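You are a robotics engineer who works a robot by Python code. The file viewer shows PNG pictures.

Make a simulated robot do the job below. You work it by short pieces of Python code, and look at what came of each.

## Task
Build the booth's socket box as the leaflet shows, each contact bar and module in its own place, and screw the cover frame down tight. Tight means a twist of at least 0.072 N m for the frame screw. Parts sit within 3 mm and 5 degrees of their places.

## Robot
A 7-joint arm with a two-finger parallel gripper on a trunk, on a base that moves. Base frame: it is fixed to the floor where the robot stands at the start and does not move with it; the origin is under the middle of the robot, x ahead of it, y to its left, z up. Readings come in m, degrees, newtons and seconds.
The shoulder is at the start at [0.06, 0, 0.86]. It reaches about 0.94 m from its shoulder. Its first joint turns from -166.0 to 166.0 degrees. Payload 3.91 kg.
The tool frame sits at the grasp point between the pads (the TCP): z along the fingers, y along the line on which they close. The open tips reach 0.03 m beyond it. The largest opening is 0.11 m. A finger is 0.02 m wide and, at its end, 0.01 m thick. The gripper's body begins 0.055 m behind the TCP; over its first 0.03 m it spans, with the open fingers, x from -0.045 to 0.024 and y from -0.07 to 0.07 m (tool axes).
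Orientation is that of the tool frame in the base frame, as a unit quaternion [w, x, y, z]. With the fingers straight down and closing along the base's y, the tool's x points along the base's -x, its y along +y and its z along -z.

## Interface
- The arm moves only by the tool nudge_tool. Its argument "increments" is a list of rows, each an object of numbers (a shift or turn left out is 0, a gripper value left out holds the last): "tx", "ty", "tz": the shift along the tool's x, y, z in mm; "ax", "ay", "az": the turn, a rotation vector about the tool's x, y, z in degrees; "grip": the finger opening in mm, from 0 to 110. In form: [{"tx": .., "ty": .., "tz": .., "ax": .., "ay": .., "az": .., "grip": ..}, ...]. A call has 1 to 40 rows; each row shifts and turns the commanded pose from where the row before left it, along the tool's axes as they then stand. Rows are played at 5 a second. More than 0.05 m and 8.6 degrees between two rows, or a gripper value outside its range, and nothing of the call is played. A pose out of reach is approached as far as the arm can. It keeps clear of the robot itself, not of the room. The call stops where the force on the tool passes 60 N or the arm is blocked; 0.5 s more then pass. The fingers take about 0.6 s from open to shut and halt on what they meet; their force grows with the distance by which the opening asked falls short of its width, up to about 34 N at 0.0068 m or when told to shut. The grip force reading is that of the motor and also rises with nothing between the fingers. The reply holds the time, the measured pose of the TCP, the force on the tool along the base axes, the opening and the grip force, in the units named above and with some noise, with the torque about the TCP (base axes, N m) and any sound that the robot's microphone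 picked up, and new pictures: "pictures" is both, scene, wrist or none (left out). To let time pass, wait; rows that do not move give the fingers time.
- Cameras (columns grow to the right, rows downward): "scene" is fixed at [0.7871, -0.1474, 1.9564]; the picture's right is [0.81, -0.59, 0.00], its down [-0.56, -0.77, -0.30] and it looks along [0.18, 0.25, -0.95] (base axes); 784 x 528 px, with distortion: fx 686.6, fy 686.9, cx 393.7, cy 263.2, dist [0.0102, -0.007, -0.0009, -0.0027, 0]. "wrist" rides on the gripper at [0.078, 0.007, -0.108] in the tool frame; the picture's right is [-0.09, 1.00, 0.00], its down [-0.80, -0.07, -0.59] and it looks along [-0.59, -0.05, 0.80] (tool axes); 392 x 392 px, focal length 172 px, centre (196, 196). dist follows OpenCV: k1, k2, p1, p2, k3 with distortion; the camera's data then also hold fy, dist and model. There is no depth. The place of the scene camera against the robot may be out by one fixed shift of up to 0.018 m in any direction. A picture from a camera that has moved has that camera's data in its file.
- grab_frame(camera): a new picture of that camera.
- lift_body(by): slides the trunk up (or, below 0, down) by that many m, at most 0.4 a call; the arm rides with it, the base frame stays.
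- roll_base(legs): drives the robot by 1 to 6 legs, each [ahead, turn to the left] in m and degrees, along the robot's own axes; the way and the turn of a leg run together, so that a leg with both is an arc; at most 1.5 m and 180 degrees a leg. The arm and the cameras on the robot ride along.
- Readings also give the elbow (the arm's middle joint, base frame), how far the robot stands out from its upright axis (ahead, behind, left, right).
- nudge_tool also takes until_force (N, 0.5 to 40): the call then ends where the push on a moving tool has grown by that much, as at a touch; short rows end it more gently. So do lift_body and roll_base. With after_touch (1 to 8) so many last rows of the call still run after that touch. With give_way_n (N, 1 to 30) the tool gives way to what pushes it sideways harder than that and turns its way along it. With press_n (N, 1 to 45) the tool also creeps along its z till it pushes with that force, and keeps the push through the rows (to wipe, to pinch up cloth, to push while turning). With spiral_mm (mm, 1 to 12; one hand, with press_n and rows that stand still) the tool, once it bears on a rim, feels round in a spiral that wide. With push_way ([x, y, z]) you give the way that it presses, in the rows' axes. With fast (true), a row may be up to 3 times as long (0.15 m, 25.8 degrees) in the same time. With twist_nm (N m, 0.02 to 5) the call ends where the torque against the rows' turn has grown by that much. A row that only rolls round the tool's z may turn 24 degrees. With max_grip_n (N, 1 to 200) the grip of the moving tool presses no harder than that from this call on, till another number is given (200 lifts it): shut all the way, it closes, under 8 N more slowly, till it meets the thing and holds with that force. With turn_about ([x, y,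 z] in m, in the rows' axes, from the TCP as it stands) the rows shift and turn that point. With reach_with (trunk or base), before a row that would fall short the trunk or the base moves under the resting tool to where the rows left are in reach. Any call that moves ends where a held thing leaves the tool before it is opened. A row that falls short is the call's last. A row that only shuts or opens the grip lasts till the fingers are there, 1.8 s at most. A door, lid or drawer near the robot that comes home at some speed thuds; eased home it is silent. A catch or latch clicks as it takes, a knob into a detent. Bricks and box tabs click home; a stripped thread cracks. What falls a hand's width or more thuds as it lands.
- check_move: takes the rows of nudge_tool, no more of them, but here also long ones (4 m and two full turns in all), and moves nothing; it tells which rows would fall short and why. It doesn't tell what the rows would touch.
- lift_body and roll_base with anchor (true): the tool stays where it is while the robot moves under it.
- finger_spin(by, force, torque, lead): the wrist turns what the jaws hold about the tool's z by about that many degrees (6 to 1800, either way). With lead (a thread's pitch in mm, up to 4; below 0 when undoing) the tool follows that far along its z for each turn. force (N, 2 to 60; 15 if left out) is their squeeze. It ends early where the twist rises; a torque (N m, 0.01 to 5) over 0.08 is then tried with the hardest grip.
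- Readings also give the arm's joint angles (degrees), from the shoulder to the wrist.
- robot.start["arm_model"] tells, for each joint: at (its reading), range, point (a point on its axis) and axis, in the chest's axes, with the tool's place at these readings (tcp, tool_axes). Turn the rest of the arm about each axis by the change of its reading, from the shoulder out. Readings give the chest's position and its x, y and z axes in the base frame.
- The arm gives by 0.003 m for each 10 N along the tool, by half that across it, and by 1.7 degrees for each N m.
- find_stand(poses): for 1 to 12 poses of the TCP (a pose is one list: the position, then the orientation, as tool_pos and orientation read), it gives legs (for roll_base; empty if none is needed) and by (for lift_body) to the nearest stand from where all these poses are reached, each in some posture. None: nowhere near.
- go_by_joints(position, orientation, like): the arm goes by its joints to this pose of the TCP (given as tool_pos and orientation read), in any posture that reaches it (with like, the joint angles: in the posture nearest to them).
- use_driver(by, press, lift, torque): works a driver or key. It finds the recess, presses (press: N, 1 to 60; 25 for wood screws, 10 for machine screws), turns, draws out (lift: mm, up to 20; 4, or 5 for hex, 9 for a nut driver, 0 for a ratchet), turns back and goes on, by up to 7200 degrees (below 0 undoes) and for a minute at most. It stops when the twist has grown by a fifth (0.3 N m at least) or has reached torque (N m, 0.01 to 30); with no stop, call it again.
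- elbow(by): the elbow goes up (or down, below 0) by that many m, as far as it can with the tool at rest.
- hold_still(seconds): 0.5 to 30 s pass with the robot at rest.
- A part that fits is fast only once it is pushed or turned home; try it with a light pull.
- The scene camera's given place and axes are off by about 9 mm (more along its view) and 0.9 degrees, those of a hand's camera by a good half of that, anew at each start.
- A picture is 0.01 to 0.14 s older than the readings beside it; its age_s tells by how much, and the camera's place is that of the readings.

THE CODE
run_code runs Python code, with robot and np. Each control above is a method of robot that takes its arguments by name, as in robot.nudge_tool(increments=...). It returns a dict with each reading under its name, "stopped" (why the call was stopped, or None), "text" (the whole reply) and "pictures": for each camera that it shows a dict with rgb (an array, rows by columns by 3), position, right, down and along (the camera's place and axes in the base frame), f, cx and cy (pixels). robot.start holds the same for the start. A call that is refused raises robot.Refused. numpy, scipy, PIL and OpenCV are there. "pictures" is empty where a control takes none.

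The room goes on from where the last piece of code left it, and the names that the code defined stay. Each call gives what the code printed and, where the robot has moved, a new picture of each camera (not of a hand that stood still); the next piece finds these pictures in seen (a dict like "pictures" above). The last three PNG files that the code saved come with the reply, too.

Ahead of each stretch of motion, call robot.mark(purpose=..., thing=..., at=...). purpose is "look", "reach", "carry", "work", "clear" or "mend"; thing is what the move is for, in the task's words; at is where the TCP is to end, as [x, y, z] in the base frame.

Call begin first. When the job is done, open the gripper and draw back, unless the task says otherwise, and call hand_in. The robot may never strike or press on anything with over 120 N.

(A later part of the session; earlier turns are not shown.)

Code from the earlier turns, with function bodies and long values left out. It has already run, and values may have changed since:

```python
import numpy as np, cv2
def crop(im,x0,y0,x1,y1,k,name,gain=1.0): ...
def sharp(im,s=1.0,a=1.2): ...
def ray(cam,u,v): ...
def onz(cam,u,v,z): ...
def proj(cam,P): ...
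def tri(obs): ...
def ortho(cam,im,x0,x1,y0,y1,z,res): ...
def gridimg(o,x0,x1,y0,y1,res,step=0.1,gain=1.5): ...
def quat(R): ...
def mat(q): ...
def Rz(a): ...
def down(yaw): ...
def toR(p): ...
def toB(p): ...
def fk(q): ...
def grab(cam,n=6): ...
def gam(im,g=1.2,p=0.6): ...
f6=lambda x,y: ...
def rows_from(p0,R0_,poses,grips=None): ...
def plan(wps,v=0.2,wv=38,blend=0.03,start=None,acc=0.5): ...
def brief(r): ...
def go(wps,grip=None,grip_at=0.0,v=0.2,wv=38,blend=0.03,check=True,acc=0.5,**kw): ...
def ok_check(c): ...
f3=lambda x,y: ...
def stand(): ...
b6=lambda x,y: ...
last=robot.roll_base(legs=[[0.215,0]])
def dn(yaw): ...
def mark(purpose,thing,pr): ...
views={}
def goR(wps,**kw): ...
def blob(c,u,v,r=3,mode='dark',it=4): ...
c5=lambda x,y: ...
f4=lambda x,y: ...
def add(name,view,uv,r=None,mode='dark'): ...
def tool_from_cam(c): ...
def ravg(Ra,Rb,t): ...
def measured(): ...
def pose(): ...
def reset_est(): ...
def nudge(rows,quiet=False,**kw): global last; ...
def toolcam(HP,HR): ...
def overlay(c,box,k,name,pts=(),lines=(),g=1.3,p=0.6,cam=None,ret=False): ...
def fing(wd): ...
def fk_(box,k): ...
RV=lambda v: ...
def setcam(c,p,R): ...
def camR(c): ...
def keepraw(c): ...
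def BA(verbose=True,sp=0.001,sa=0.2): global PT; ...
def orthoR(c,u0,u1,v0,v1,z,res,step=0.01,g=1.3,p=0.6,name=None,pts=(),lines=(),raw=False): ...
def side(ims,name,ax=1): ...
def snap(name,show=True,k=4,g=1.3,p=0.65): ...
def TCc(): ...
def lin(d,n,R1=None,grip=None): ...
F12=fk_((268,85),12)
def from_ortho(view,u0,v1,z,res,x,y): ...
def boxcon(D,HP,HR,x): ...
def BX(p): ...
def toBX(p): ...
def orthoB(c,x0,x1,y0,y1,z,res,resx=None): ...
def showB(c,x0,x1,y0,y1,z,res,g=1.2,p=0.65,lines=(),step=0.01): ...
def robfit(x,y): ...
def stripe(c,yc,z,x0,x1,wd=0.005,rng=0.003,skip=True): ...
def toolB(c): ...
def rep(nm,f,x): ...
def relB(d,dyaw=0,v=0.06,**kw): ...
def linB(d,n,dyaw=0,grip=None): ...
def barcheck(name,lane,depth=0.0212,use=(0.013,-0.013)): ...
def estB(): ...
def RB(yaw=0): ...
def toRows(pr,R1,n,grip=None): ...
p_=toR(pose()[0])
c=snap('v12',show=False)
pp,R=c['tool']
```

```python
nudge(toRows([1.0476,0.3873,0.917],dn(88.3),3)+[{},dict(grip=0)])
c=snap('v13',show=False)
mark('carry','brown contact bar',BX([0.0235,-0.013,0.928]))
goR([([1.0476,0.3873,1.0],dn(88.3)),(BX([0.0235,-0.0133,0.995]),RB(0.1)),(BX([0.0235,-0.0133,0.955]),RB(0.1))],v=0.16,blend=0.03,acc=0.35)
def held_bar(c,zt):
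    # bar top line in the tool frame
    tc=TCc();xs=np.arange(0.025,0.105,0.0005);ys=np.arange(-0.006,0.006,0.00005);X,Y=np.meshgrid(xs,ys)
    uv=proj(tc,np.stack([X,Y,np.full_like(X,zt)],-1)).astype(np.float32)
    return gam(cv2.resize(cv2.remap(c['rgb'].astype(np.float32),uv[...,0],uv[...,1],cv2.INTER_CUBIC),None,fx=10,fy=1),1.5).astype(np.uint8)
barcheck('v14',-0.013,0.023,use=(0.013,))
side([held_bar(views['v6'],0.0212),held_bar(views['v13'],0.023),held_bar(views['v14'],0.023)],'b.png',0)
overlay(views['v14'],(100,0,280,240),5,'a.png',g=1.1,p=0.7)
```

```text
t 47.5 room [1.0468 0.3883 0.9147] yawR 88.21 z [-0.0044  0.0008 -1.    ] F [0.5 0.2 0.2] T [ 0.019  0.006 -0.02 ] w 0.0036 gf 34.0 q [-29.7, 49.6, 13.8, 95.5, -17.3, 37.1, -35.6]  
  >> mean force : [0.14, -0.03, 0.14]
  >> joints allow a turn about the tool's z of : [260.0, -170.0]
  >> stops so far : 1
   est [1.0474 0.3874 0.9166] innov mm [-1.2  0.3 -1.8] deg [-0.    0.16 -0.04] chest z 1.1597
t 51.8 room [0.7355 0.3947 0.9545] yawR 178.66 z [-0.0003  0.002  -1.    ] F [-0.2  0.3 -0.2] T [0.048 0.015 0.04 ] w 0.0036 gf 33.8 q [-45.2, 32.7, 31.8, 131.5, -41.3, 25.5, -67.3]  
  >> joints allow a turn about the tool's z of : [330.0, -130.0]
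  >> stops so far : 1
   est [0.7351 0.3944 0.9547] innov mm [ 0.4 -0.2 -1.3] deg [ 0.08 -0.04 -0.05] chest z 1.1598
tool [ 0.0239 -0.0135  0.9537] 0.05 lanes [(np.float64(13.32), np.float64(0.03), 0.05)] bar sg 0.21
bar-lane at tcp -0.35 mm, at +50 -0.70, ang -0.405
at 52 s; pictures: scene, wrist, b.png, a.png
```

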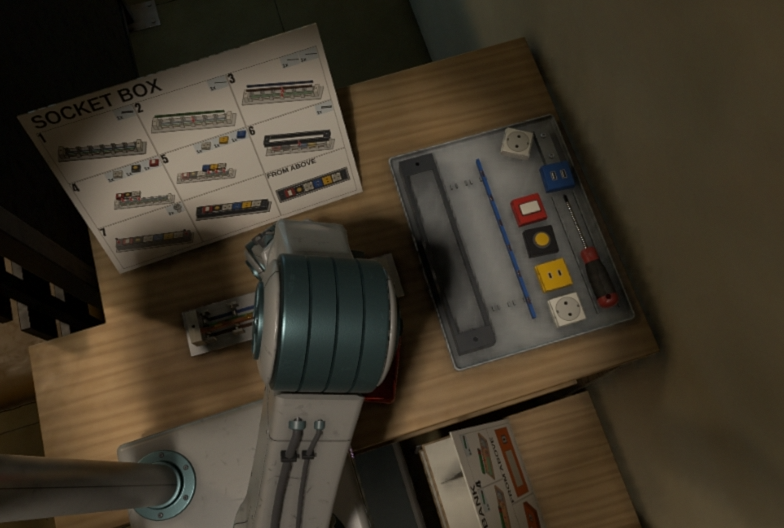

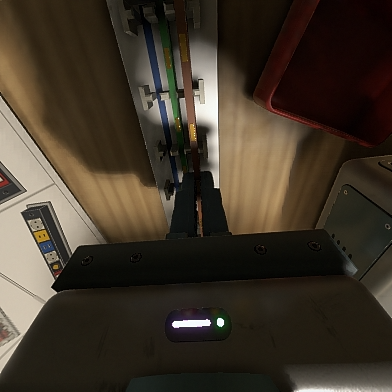

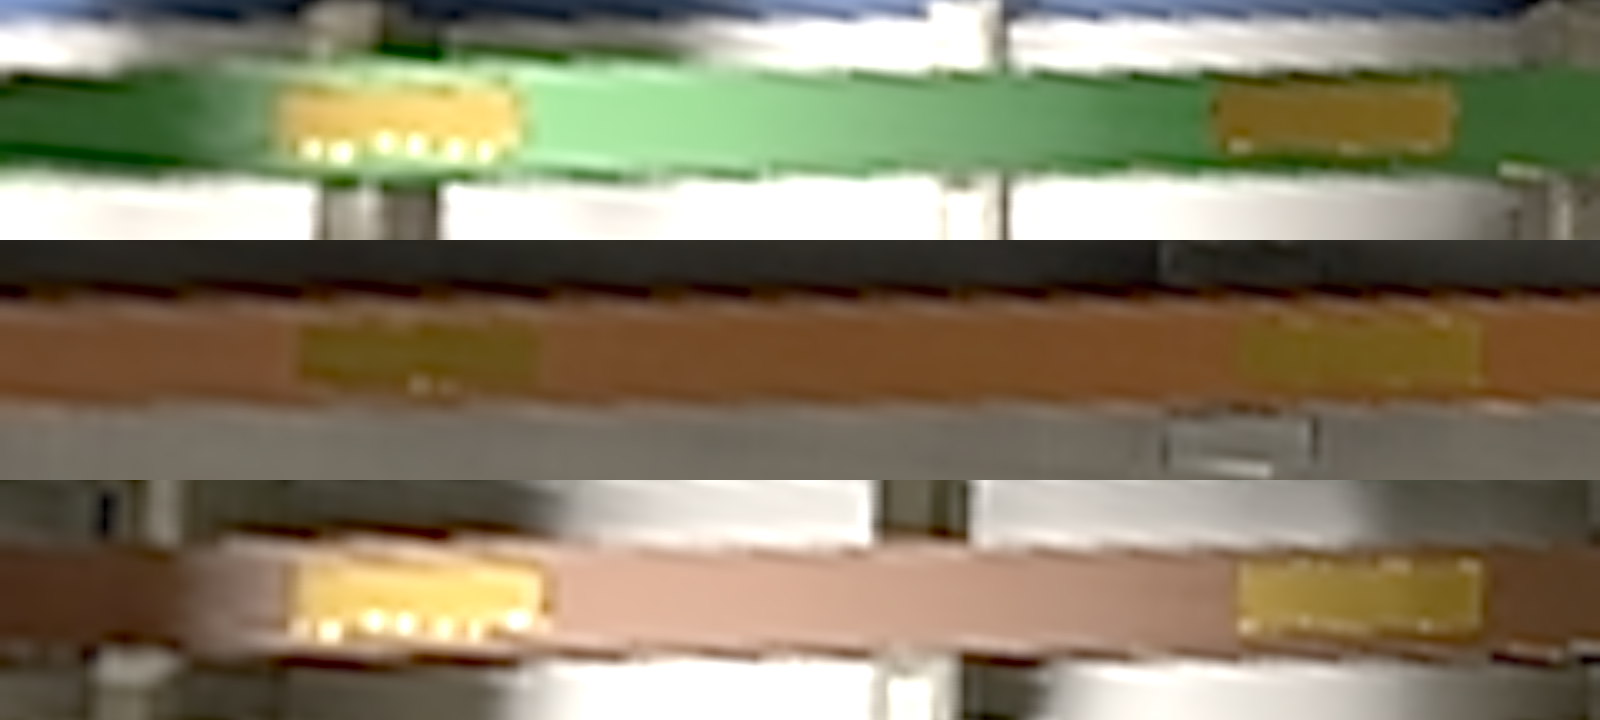

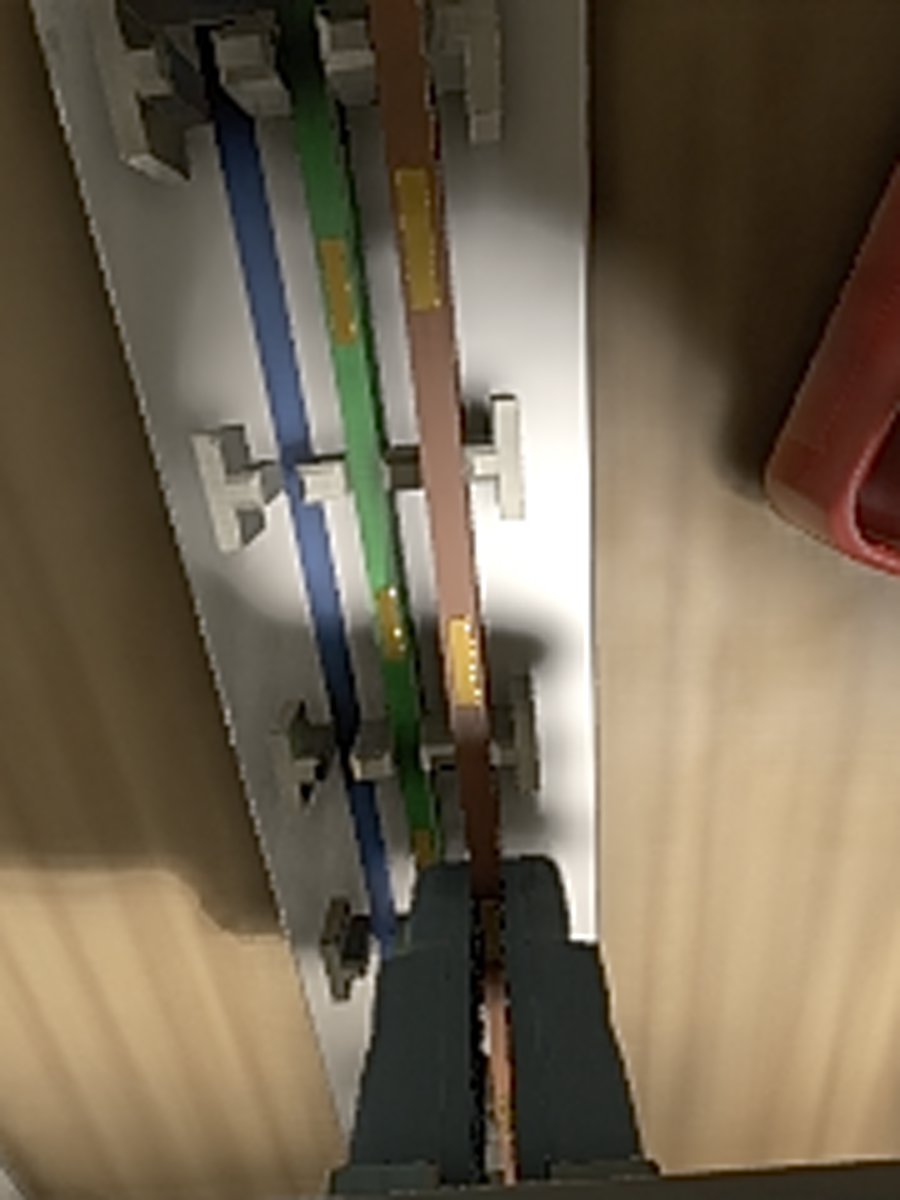

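```python
print(estB())
rows=toRows(BX([0.0232,-0.0131,0.944]),RB(0.1),3)+linB([0,0,-0.0145],6)
nudge(rows,until_force=3.5)
c=snap('v15',show=False);print(toolB(c))
overlay(c,(100,0,280,240),5,'a.png',g=1.1,p=0.7)
```

```text
(array([ 0.0236, -0.0133,  0.9547]), np.float64(0.09006464894001438))
t 54.2 room [0.7351 0.3952 0.9311] yawR 178.55 z [-0.0003  0.002  -1.    ] F [-0.4 -0.8  0.4] T [ 0.003 -0.01   0.05 ] w 0.0036 gf 34.0 q [-48.8, 35.7, 27.6, 131.2, -45.0, 22.4, -63.9] STOP stopped in row 9: the force on the tool changed by as much as was asked; the commanded pose now lies on the row's line, as far along as the tool got
  >> joints allow a turn about the tool's z of : [330.0, -130.0]
  >> stops so far : 1
  >> stopped in row 9 : the force on the tool changed by as much as was asked; the commanded pose now lies on the row's line, as far along as the tool got
   est [0.7359 0.3946 0.9308] innov mm [1.2 0.  1.3] deg [ 0.09 -0.03 -0.1 ] chest z 1.1598
(array([ 0.0244, -0.013 ,  0.9308]), np.float64(-0.0029679855900877927), array([ 0.0004,  0.0015, -1.    ]))
at 54 s; pictures: scene, wrist, a.png
```

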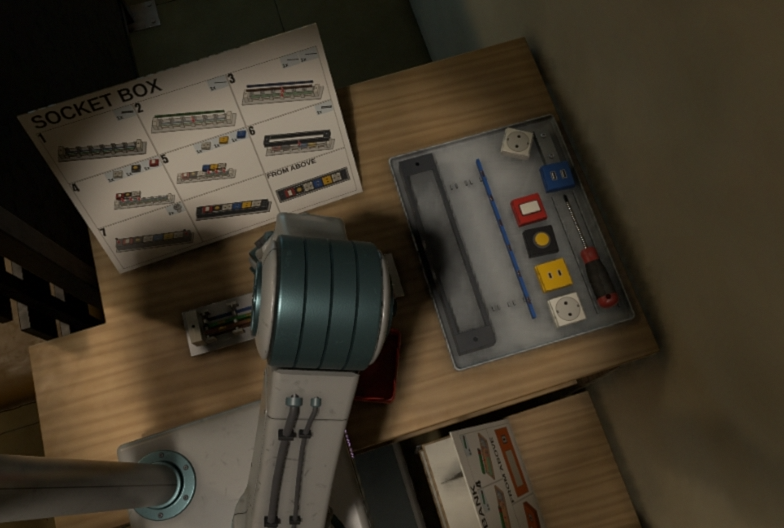

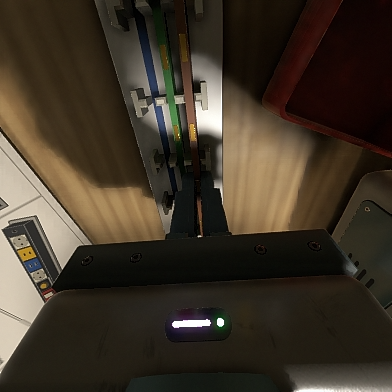

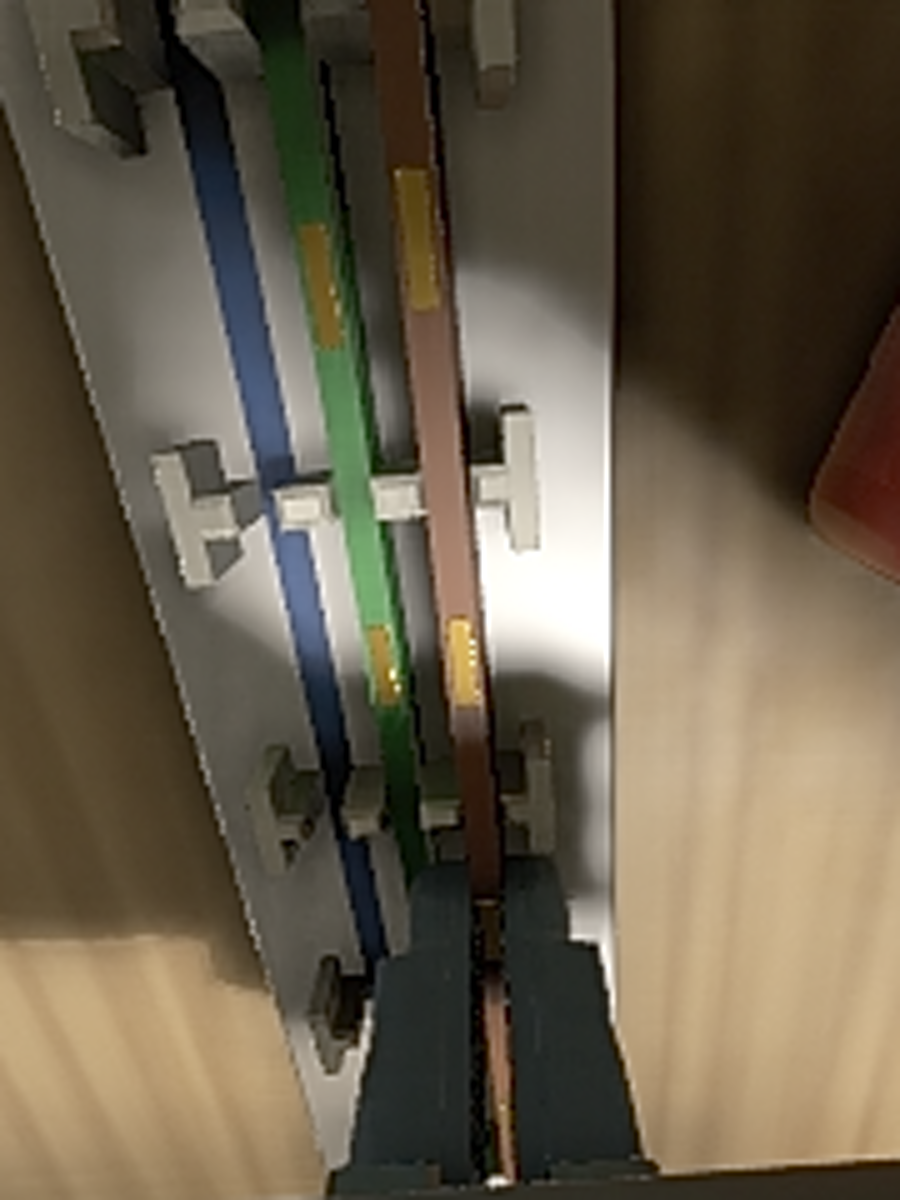

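```python
G5=fk_((100,0),5)
def T(*o): 
    p,e=tri([(views[v],*uv) for v,uv in o]);return toBX(toR(p)),e
print('tooth',T(('v15',G5(302,507)),('v10',G5(393,502)),('v14',G5(324,486)),('v1',F12(775,515))))
print('green contact',T(('v15',G5(385,665)),('v14',G5(390,623)),('v10',G5(463,672))))
print('green contact',T(('v15',G5(322,286)),('v14',G5(337,291)),('v10',G5(420,254))))
side([showB(views['v15'],0.0,0.14,-0.03,0.03,z,0.0001) for z in (0.887,0.900)],'a.png',0)
```

```text
tooth (array([0.0912, 0.0063, 0.905 ]), [0.0007, 0.0009, 0.0003, 0.0001])
green contact (array([ 0.0702, -0.0009,  0.9061]), [0.0005, 0.0003, 0.0005])
green contact (array([ 0.1142, -0.0005,  0.9047]), [0.0004, 0.0006, 0.0007])
at 54 s; pictures: a.png
```

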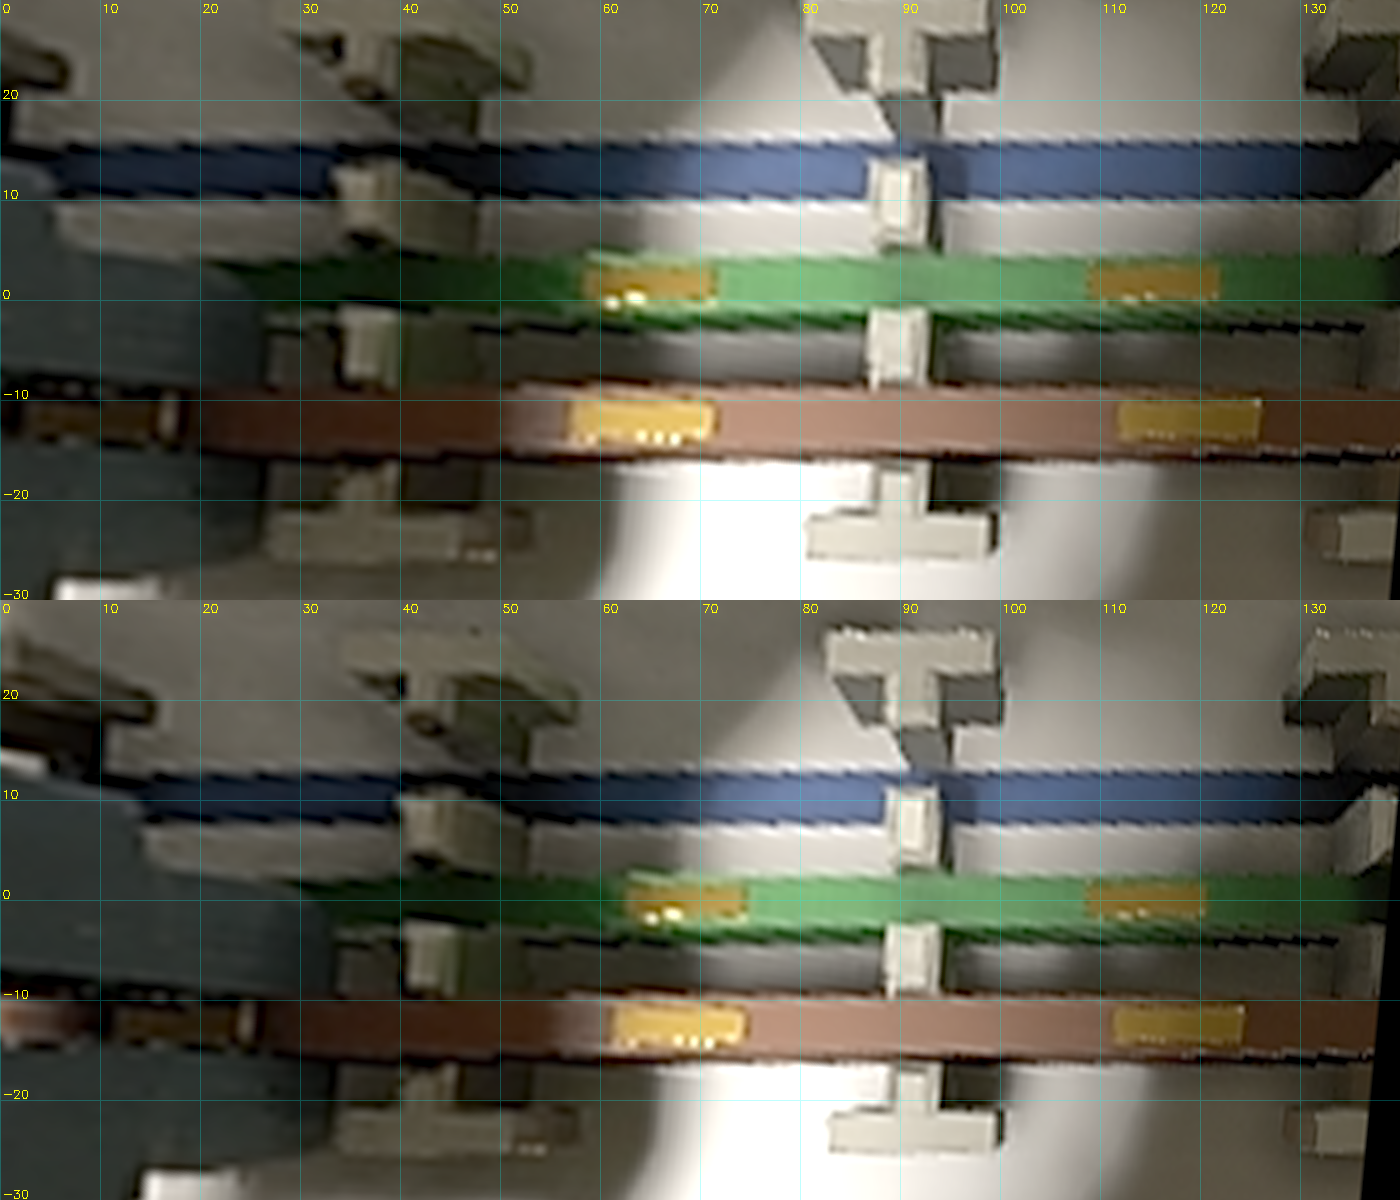

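```python
mark('clear','brown contact bar',BX([0.023,-0.013,0.975]))
nudge([dict(tz=-0.3,grip=13),{}],quiet=True)
relB([0,0,0.04],v=0.12)
c=snap('v16',show=False);side([showB(c,-0.04,0.15,-0.03,0.03,0.900,0.00013)],'a.png')
```

```text
t 56.0 room [0.7357 0.3973 0.9729] yawR 178.55 z [-0.0003  0.002  -1.    ] F [-0.3 -0.2  0.6] T [-0.035 -0.022 -0.05 ] w 0.0128 gf 0.1 q [-42.4, 30.6, 35.4, 131.2, -38.4, 28.4, -69.8]  
  >> joints allow a turn about the tool's z of : [320.0, -130.0]
  >> stops so far : 1
   est [0.7356 0.3957 0.9715] innov mm [0.2 1.2 1.4] deg [ 0.01 -0.03  0.  ] chest z 1.1598
at 56 s; pictures: scene, wrist, a.png
```

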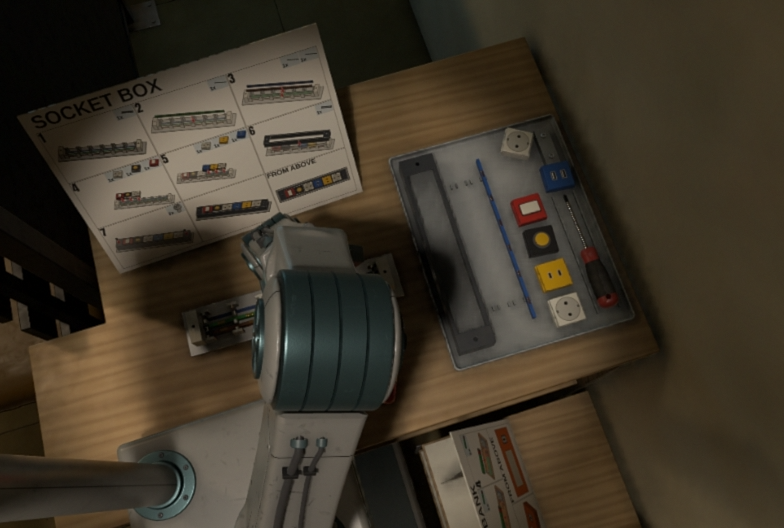

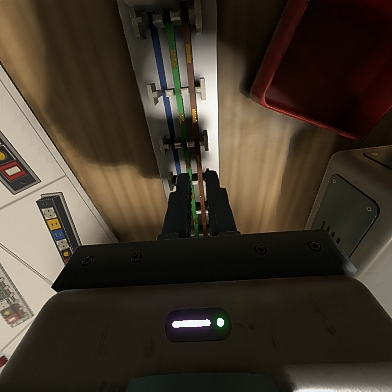

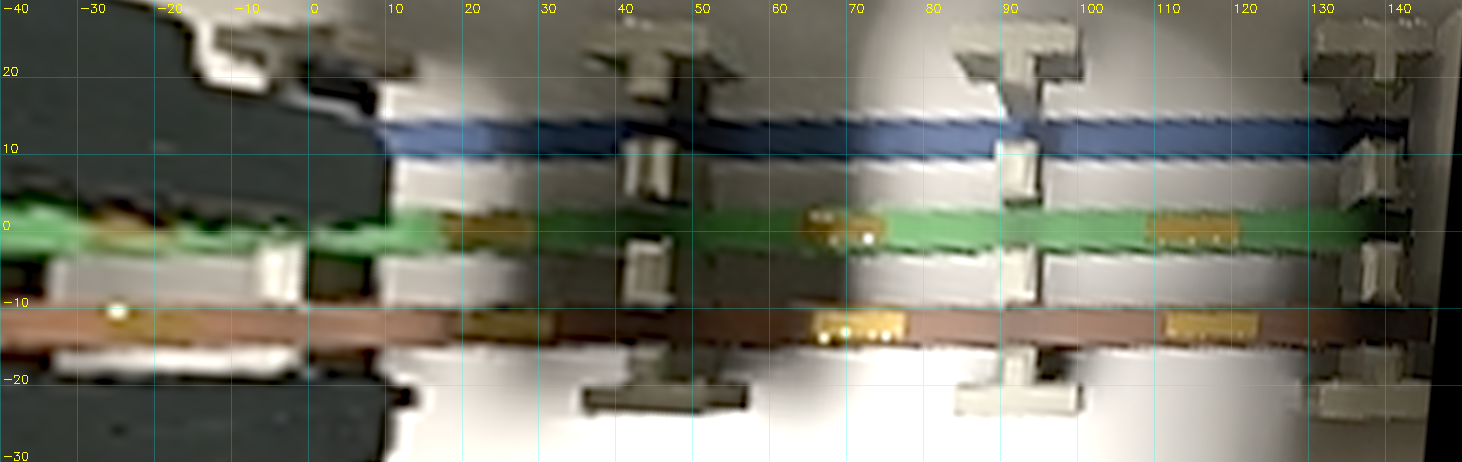

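```python
mark('reach','blue contact bar',[1.0737,0.3866,0.919])
goR([([0.80,0.395,0.99],dn(160)),([1.0737,0.3866,0.99],dn(88.3)),([1.0737,0.3866,0.931],dn(88.3))],v=0.2,blend=0.04,grip=16)
c=snap('v17',show=False);pp,R=c['tool']
overlay(c,(0,0,300,240),5,'b.png',lines=[[pp+R@np.array([x,0,pp[2]-0.895]) for x in(0.1,-0.1)]],pts=[pp+R@np.array([x,0,pp[2]-0.895]) for x in(0.092,0.046,0)])
```

```text
t 59.6 room [1.0731 0.3877 0.9299] yawR 88.46 z [-0.0012 -0.0016 -1.    ] F [-0.2 -0.4  0.7] T [0.    0.032 0.   ] w 0.0161 gf 0.0 q [-27.8, 50.1, 14.5, 91.1, -16.9, 41.0, -38.1]  
  >> joints allow a turn about the tool's z of : [260.0, -160.0]
  >> stops so far : 1
   est [1.0735 0.3867 0.9308] innov mm [-0.9  0.3 -0.8] deg [-0.13  0.08  0.11] chest z 1.1599
at 60 s; pictures: scene, wrist, b.png
```

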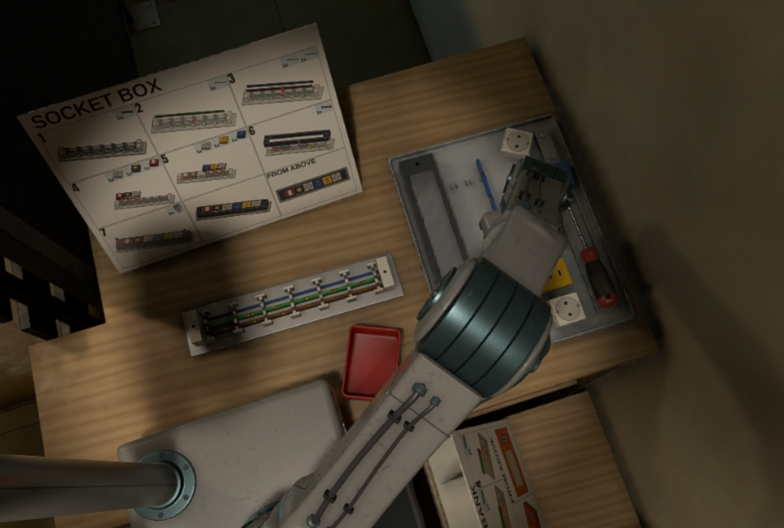

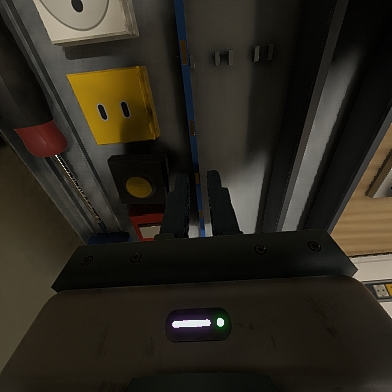

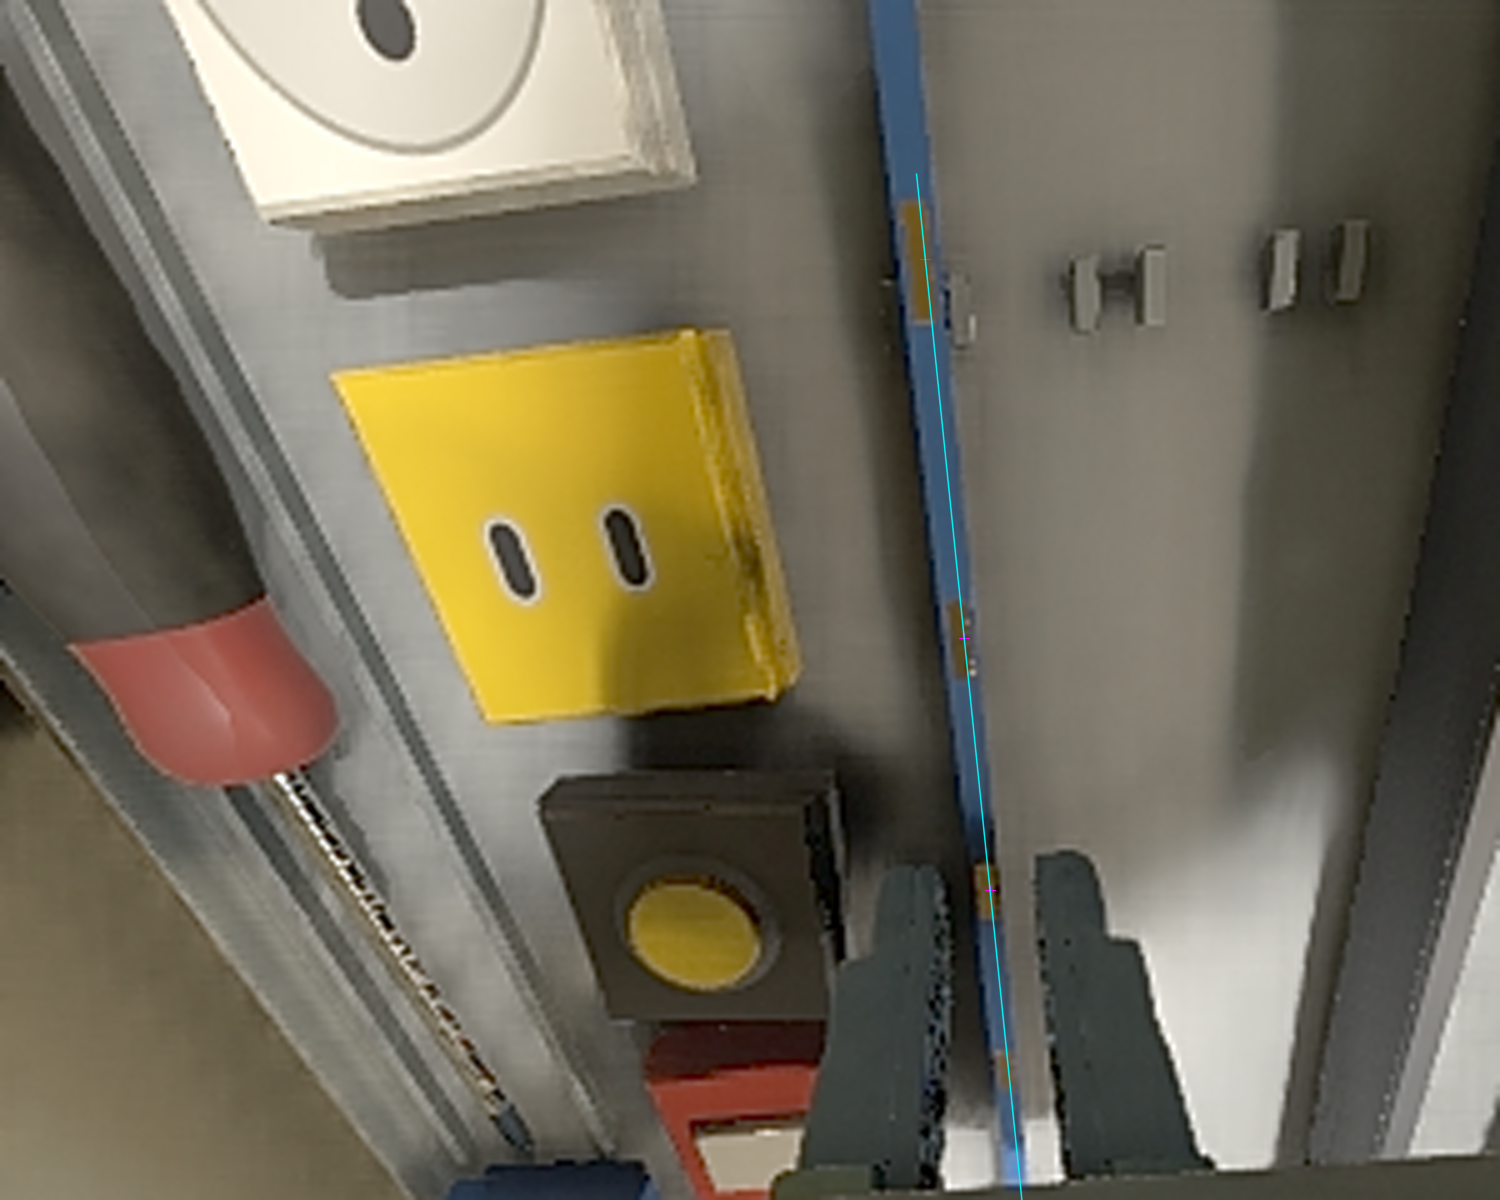

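```python
nudge(toRows([1.0741,0.3866,0.919],dn(88.3),3)+[{},dict(grip=0)])
c=snap('v18',show=False)
assert 0.002<last['gripper_width']<0.006
mark('carry','blue contact bar',BX([0.023,0.013,0.931]))
goR([([1.0741,0.3866,1.0],dn(88.3)),(BX([0.0228,0.013,0.998]),RB(0.1)),(BX([0.0228,0.013,0.958]),RB(0.1))],v=0.16,blend=0.03,acc=0.35)
c=snap('v19',show=False);tb=toolB(c);print(tb,estB())
side([held_bar(views['v14'],0.0222),held_bar(views['v18'],0.024),held_bar(views['v19'],0.024)],'b.png',0)
side([showB(c,0.0,0.14,-0.03,0.03,z,0.0001) for z in (0.905,tb[0][2]-0.024)],'a.png',0)
```

```text
t 61.1 room [1.0725 0.387  0.9178] yawR 88.46 z [ 0.0004 -0.0028 -1.    ] F [0.6 0.1 1.6] T [0.   0.   0.02] w 0.0041 gf 34.6 q [-28.1, 51.3, 14.2, 90.8, -17.2, 40.1, -37.9]  
  >> mean force : [0.1, -0.32, 0.55]
  >> joints allow a turn about the tool's z of : [260.0, -160.0]
  >> stops so far : 1
   est [1.0739 0.3867 0.9189] innov mm [-1.2  0.6 -0.6] deg [-0.13 -0.01  0.11] chest z 1.1598
t 65.1 room [0.7337 0.4204 0.9582] yawR 178.55 z [-0.0003  0.002  -1.    ] F [-0.5 -1.  -0.4] T [ 0.009 -0.029 -0.02 ] w 0.0041 gf 33.7 q [-46.0, 34.4, 33.2, 126.9, -39.7, 29.2, -68.1]  
  >> joints allow a turn about the tool's z of : [320.0, -130.0]
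  >> stops so far : 1
   est [0.7347 0.4206 0.958 ] innov mm [-1.4 -0.4  0.1] deg [ 0.04 -0.06 -0.09] chest z 1.1595
(array([0.0215, 0.0126, 0.9581]), np.float64(0.00973917304881542), array([ 0.0009,  0.0007, -1.    ])) (array([0.0225, 0.0129, 0.958 ]), np.float64(0.08195100737533198))
at 65 s; pictures: scene, wrist, b.png, a.png
```

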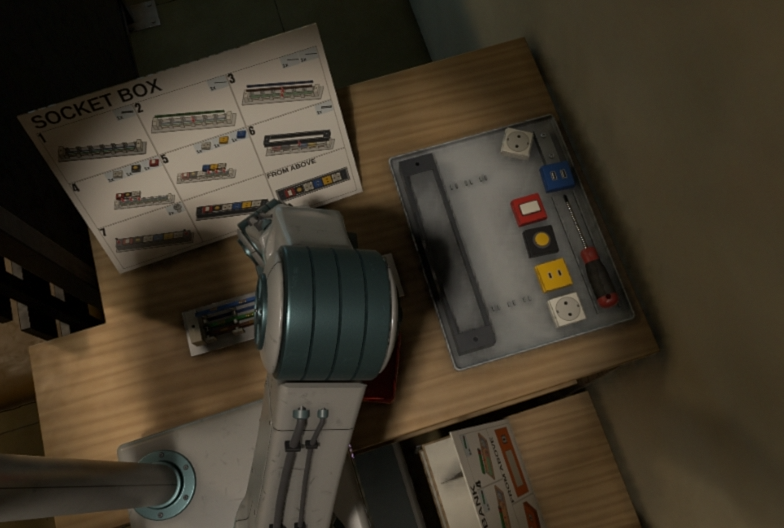

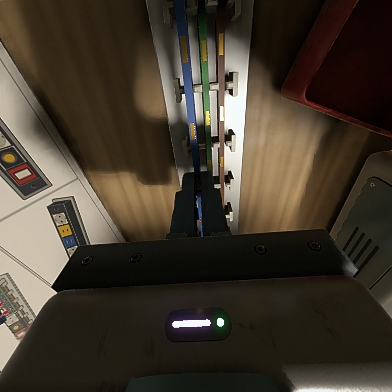

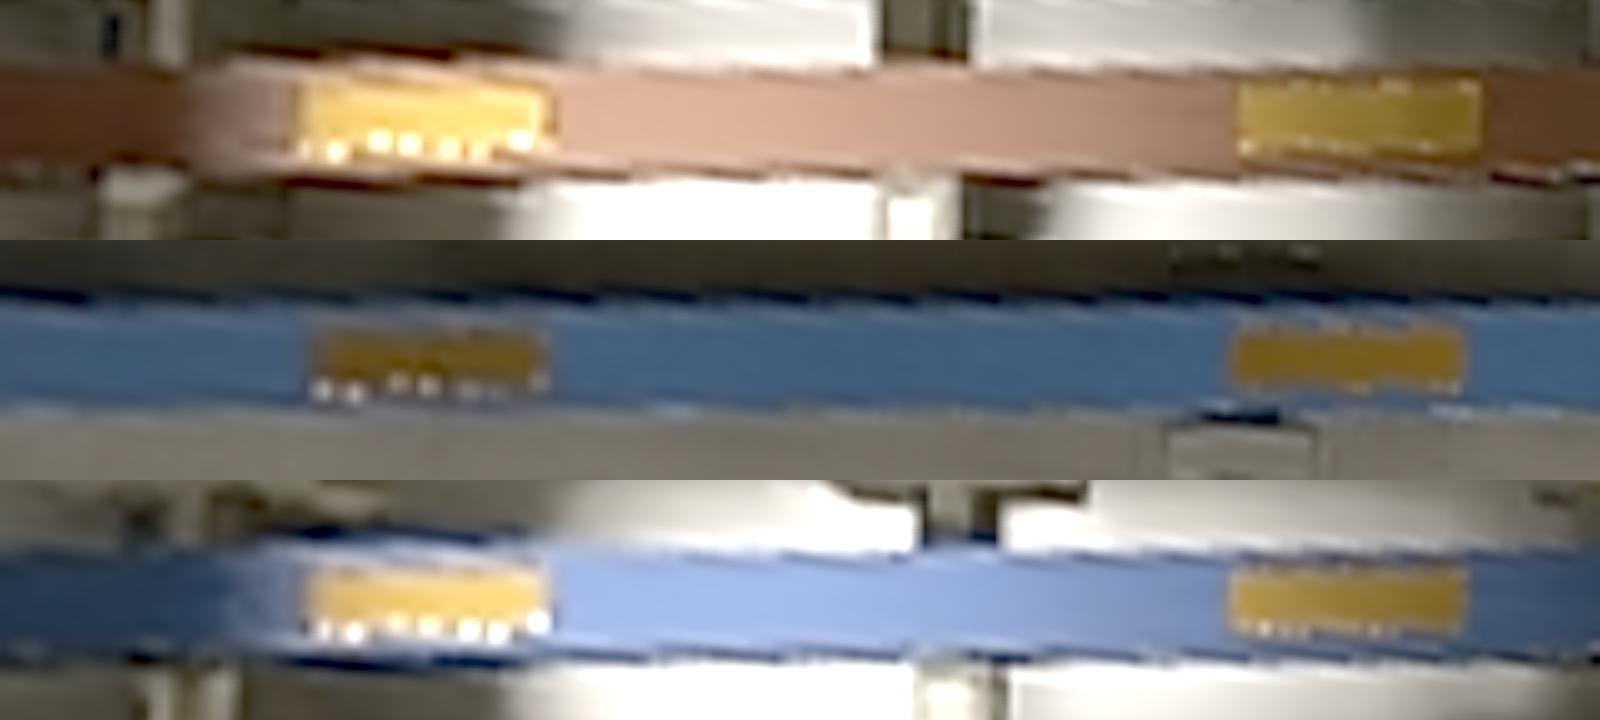

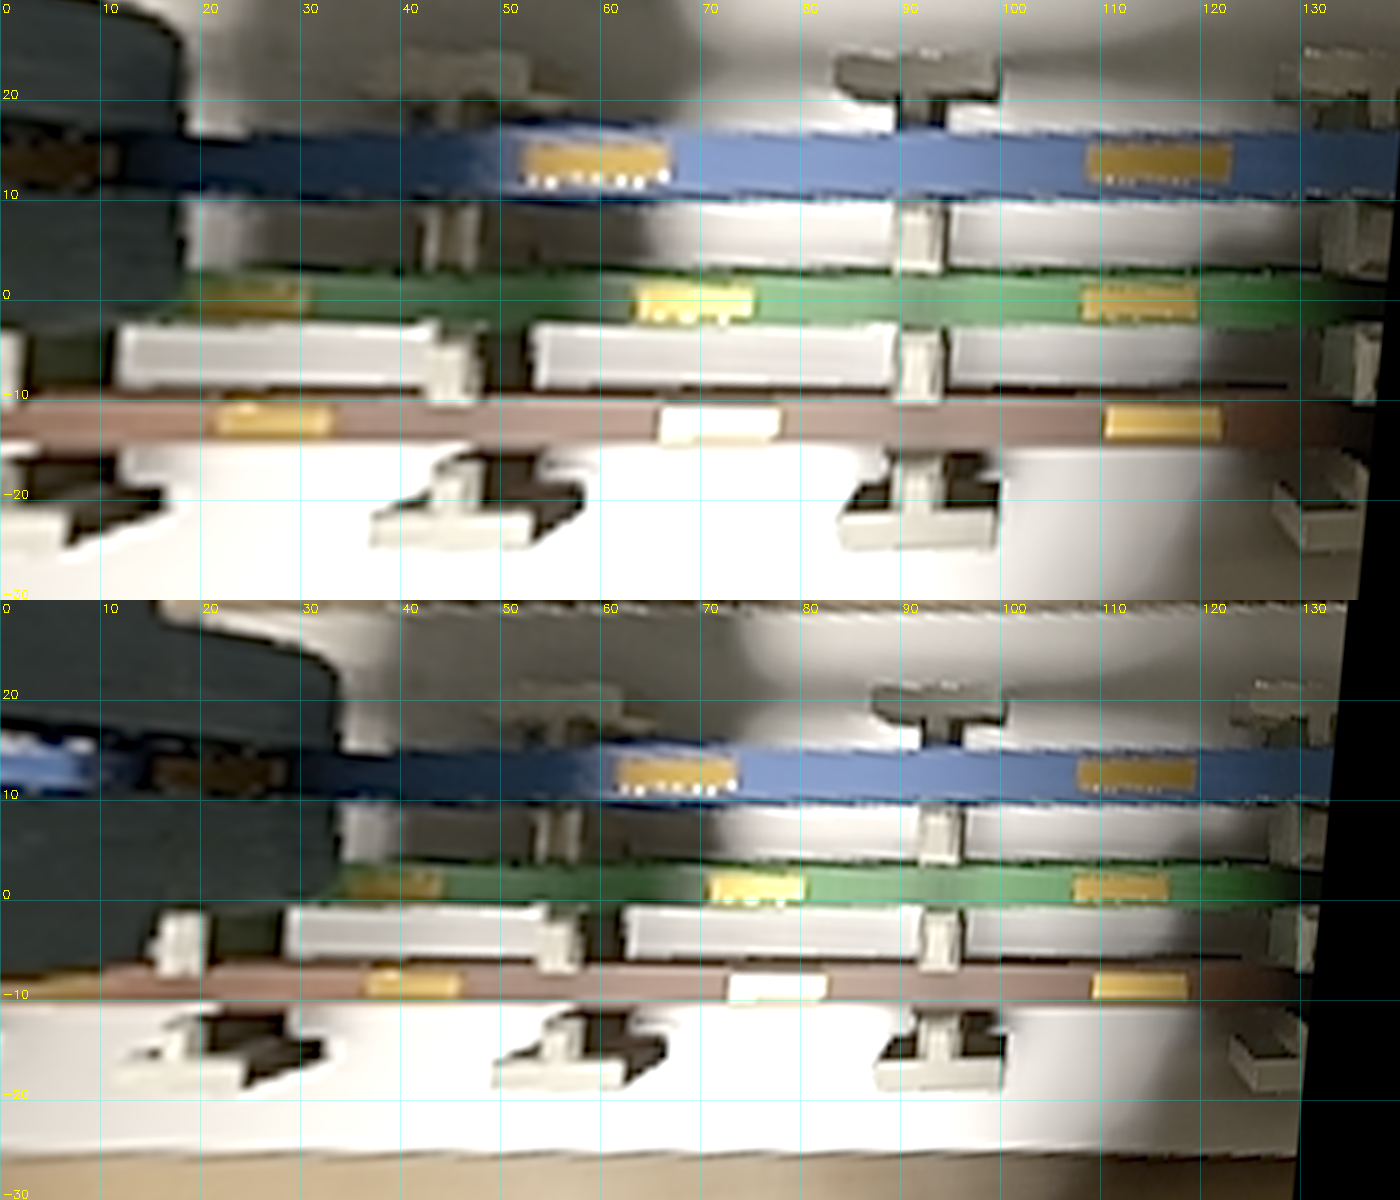

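```python
rows=toRows(BX([0.0226,0.0131,0.946]),RB(0.1),3)+linB([0,0,-0.0145],6)
nudge(rows,until_force=3.5)
c=snap('v20',show=False);tb=toolB(c);print(tb)
side([showB(c,0.0,0.14,-0.03,0.03,z,0.0001) for z in (0.905,tb[0][2]-0.024)],'a.png',0)
```

```text
t 67.3 room [0.7345 0.4206 0.9317] yawR 178.55 z [ 0.  0. -1.] F [-0.4 -0.2 -0.8] T [-0.019 -0.038  0.01 ] w 0.0041 gf 34.0 q [-49.4, 37.8, 29.1, 126.6, -43.4, 25.8, -64.9]  
  >> joints allow a turn about the tool's z of : [330.0, -130.0]
  >> stops so far : 1
   est [0.7347 0.4209 0.9315] innov mm [-0.4  0.5 -0.1] deg [-0.03 -0.1  -0.13] chest z 1.1595
(array([0.0222, 0.0136, 0.9314]), np.float64(-0.026833237446807132), array([ 0.0017, -0.0004, -1.    ]))
at 67 s; pictures: scene, wrist, a.png
```

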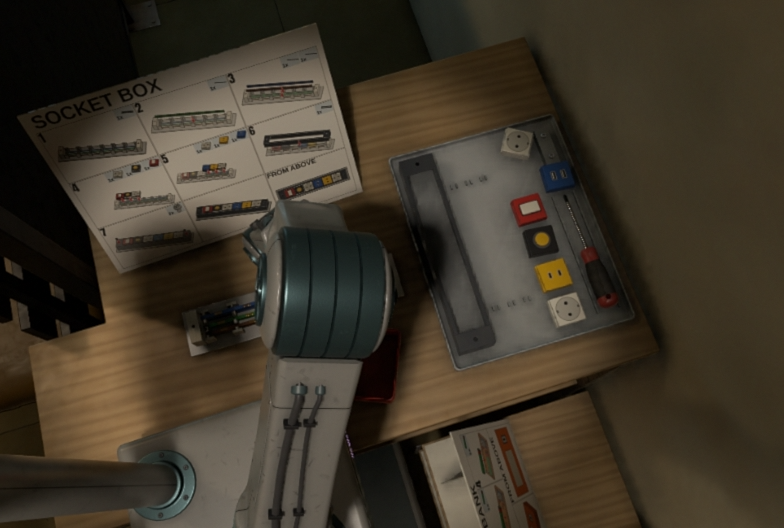

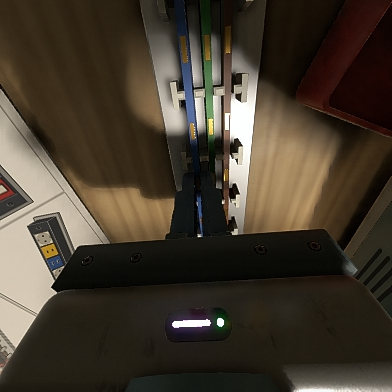

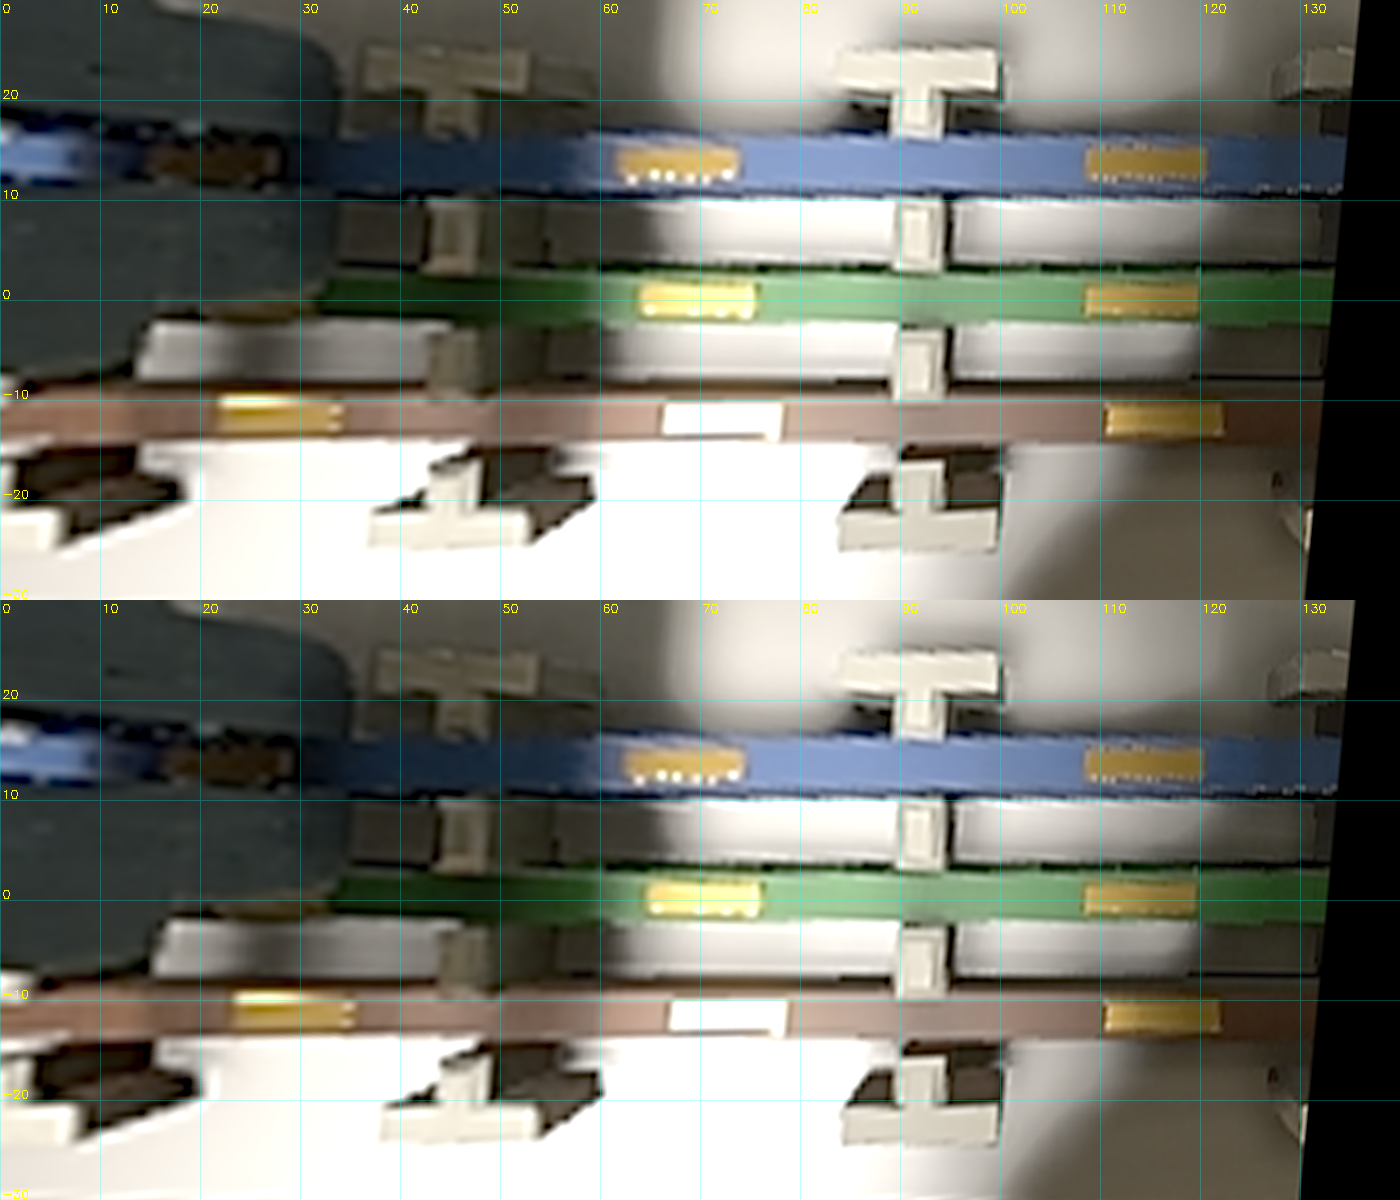

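```python
mark('clear','blue contact bar',BX([0.023,0.013,0.975]))
nudge([dict(grip=13),{}],quiet=True)
relB([0,0,0.04],v=0.12)
c=snap('v21',show=False);side([showB(c,-0.04,0.15,-0.03,0.03,0.900,0.00013)],'a.png')
side([orthoR(views[v],1.09,1.26,0.22,0.60,0.905,0.00033,g=1.8) for v in('sc','v1','v2')],'b.png')
side([overlay(views[v],(0,100,70,200),10,None,g=1,p=1,ret=True) for v in('v6','v21')],'c.png')
```

```text
t 69.2 room [0.7342 0.421  0.9709] yawR 178.55 z [ 0.  0. -1.] F [-0.3  0.5  0.1] T [-0.003  0.01   0.05 ] w 0.0131 gf 0.0 q [-44.1, 33.0, 35.5, 126.7, -37.9, 31.2, -69.8]  
  >> joints allow a turn about the tool's z of : [320.0, -130.0]
  >> stops so far : 1
   est [0.7346 0.421  0.9715] innov mm [-0.3 -0.2  0.5] deg [-0.04  0.   -0.02] chest z 1.1595
at 69 s; pictures: scene, wrist, a.png, b.png, c.png
```

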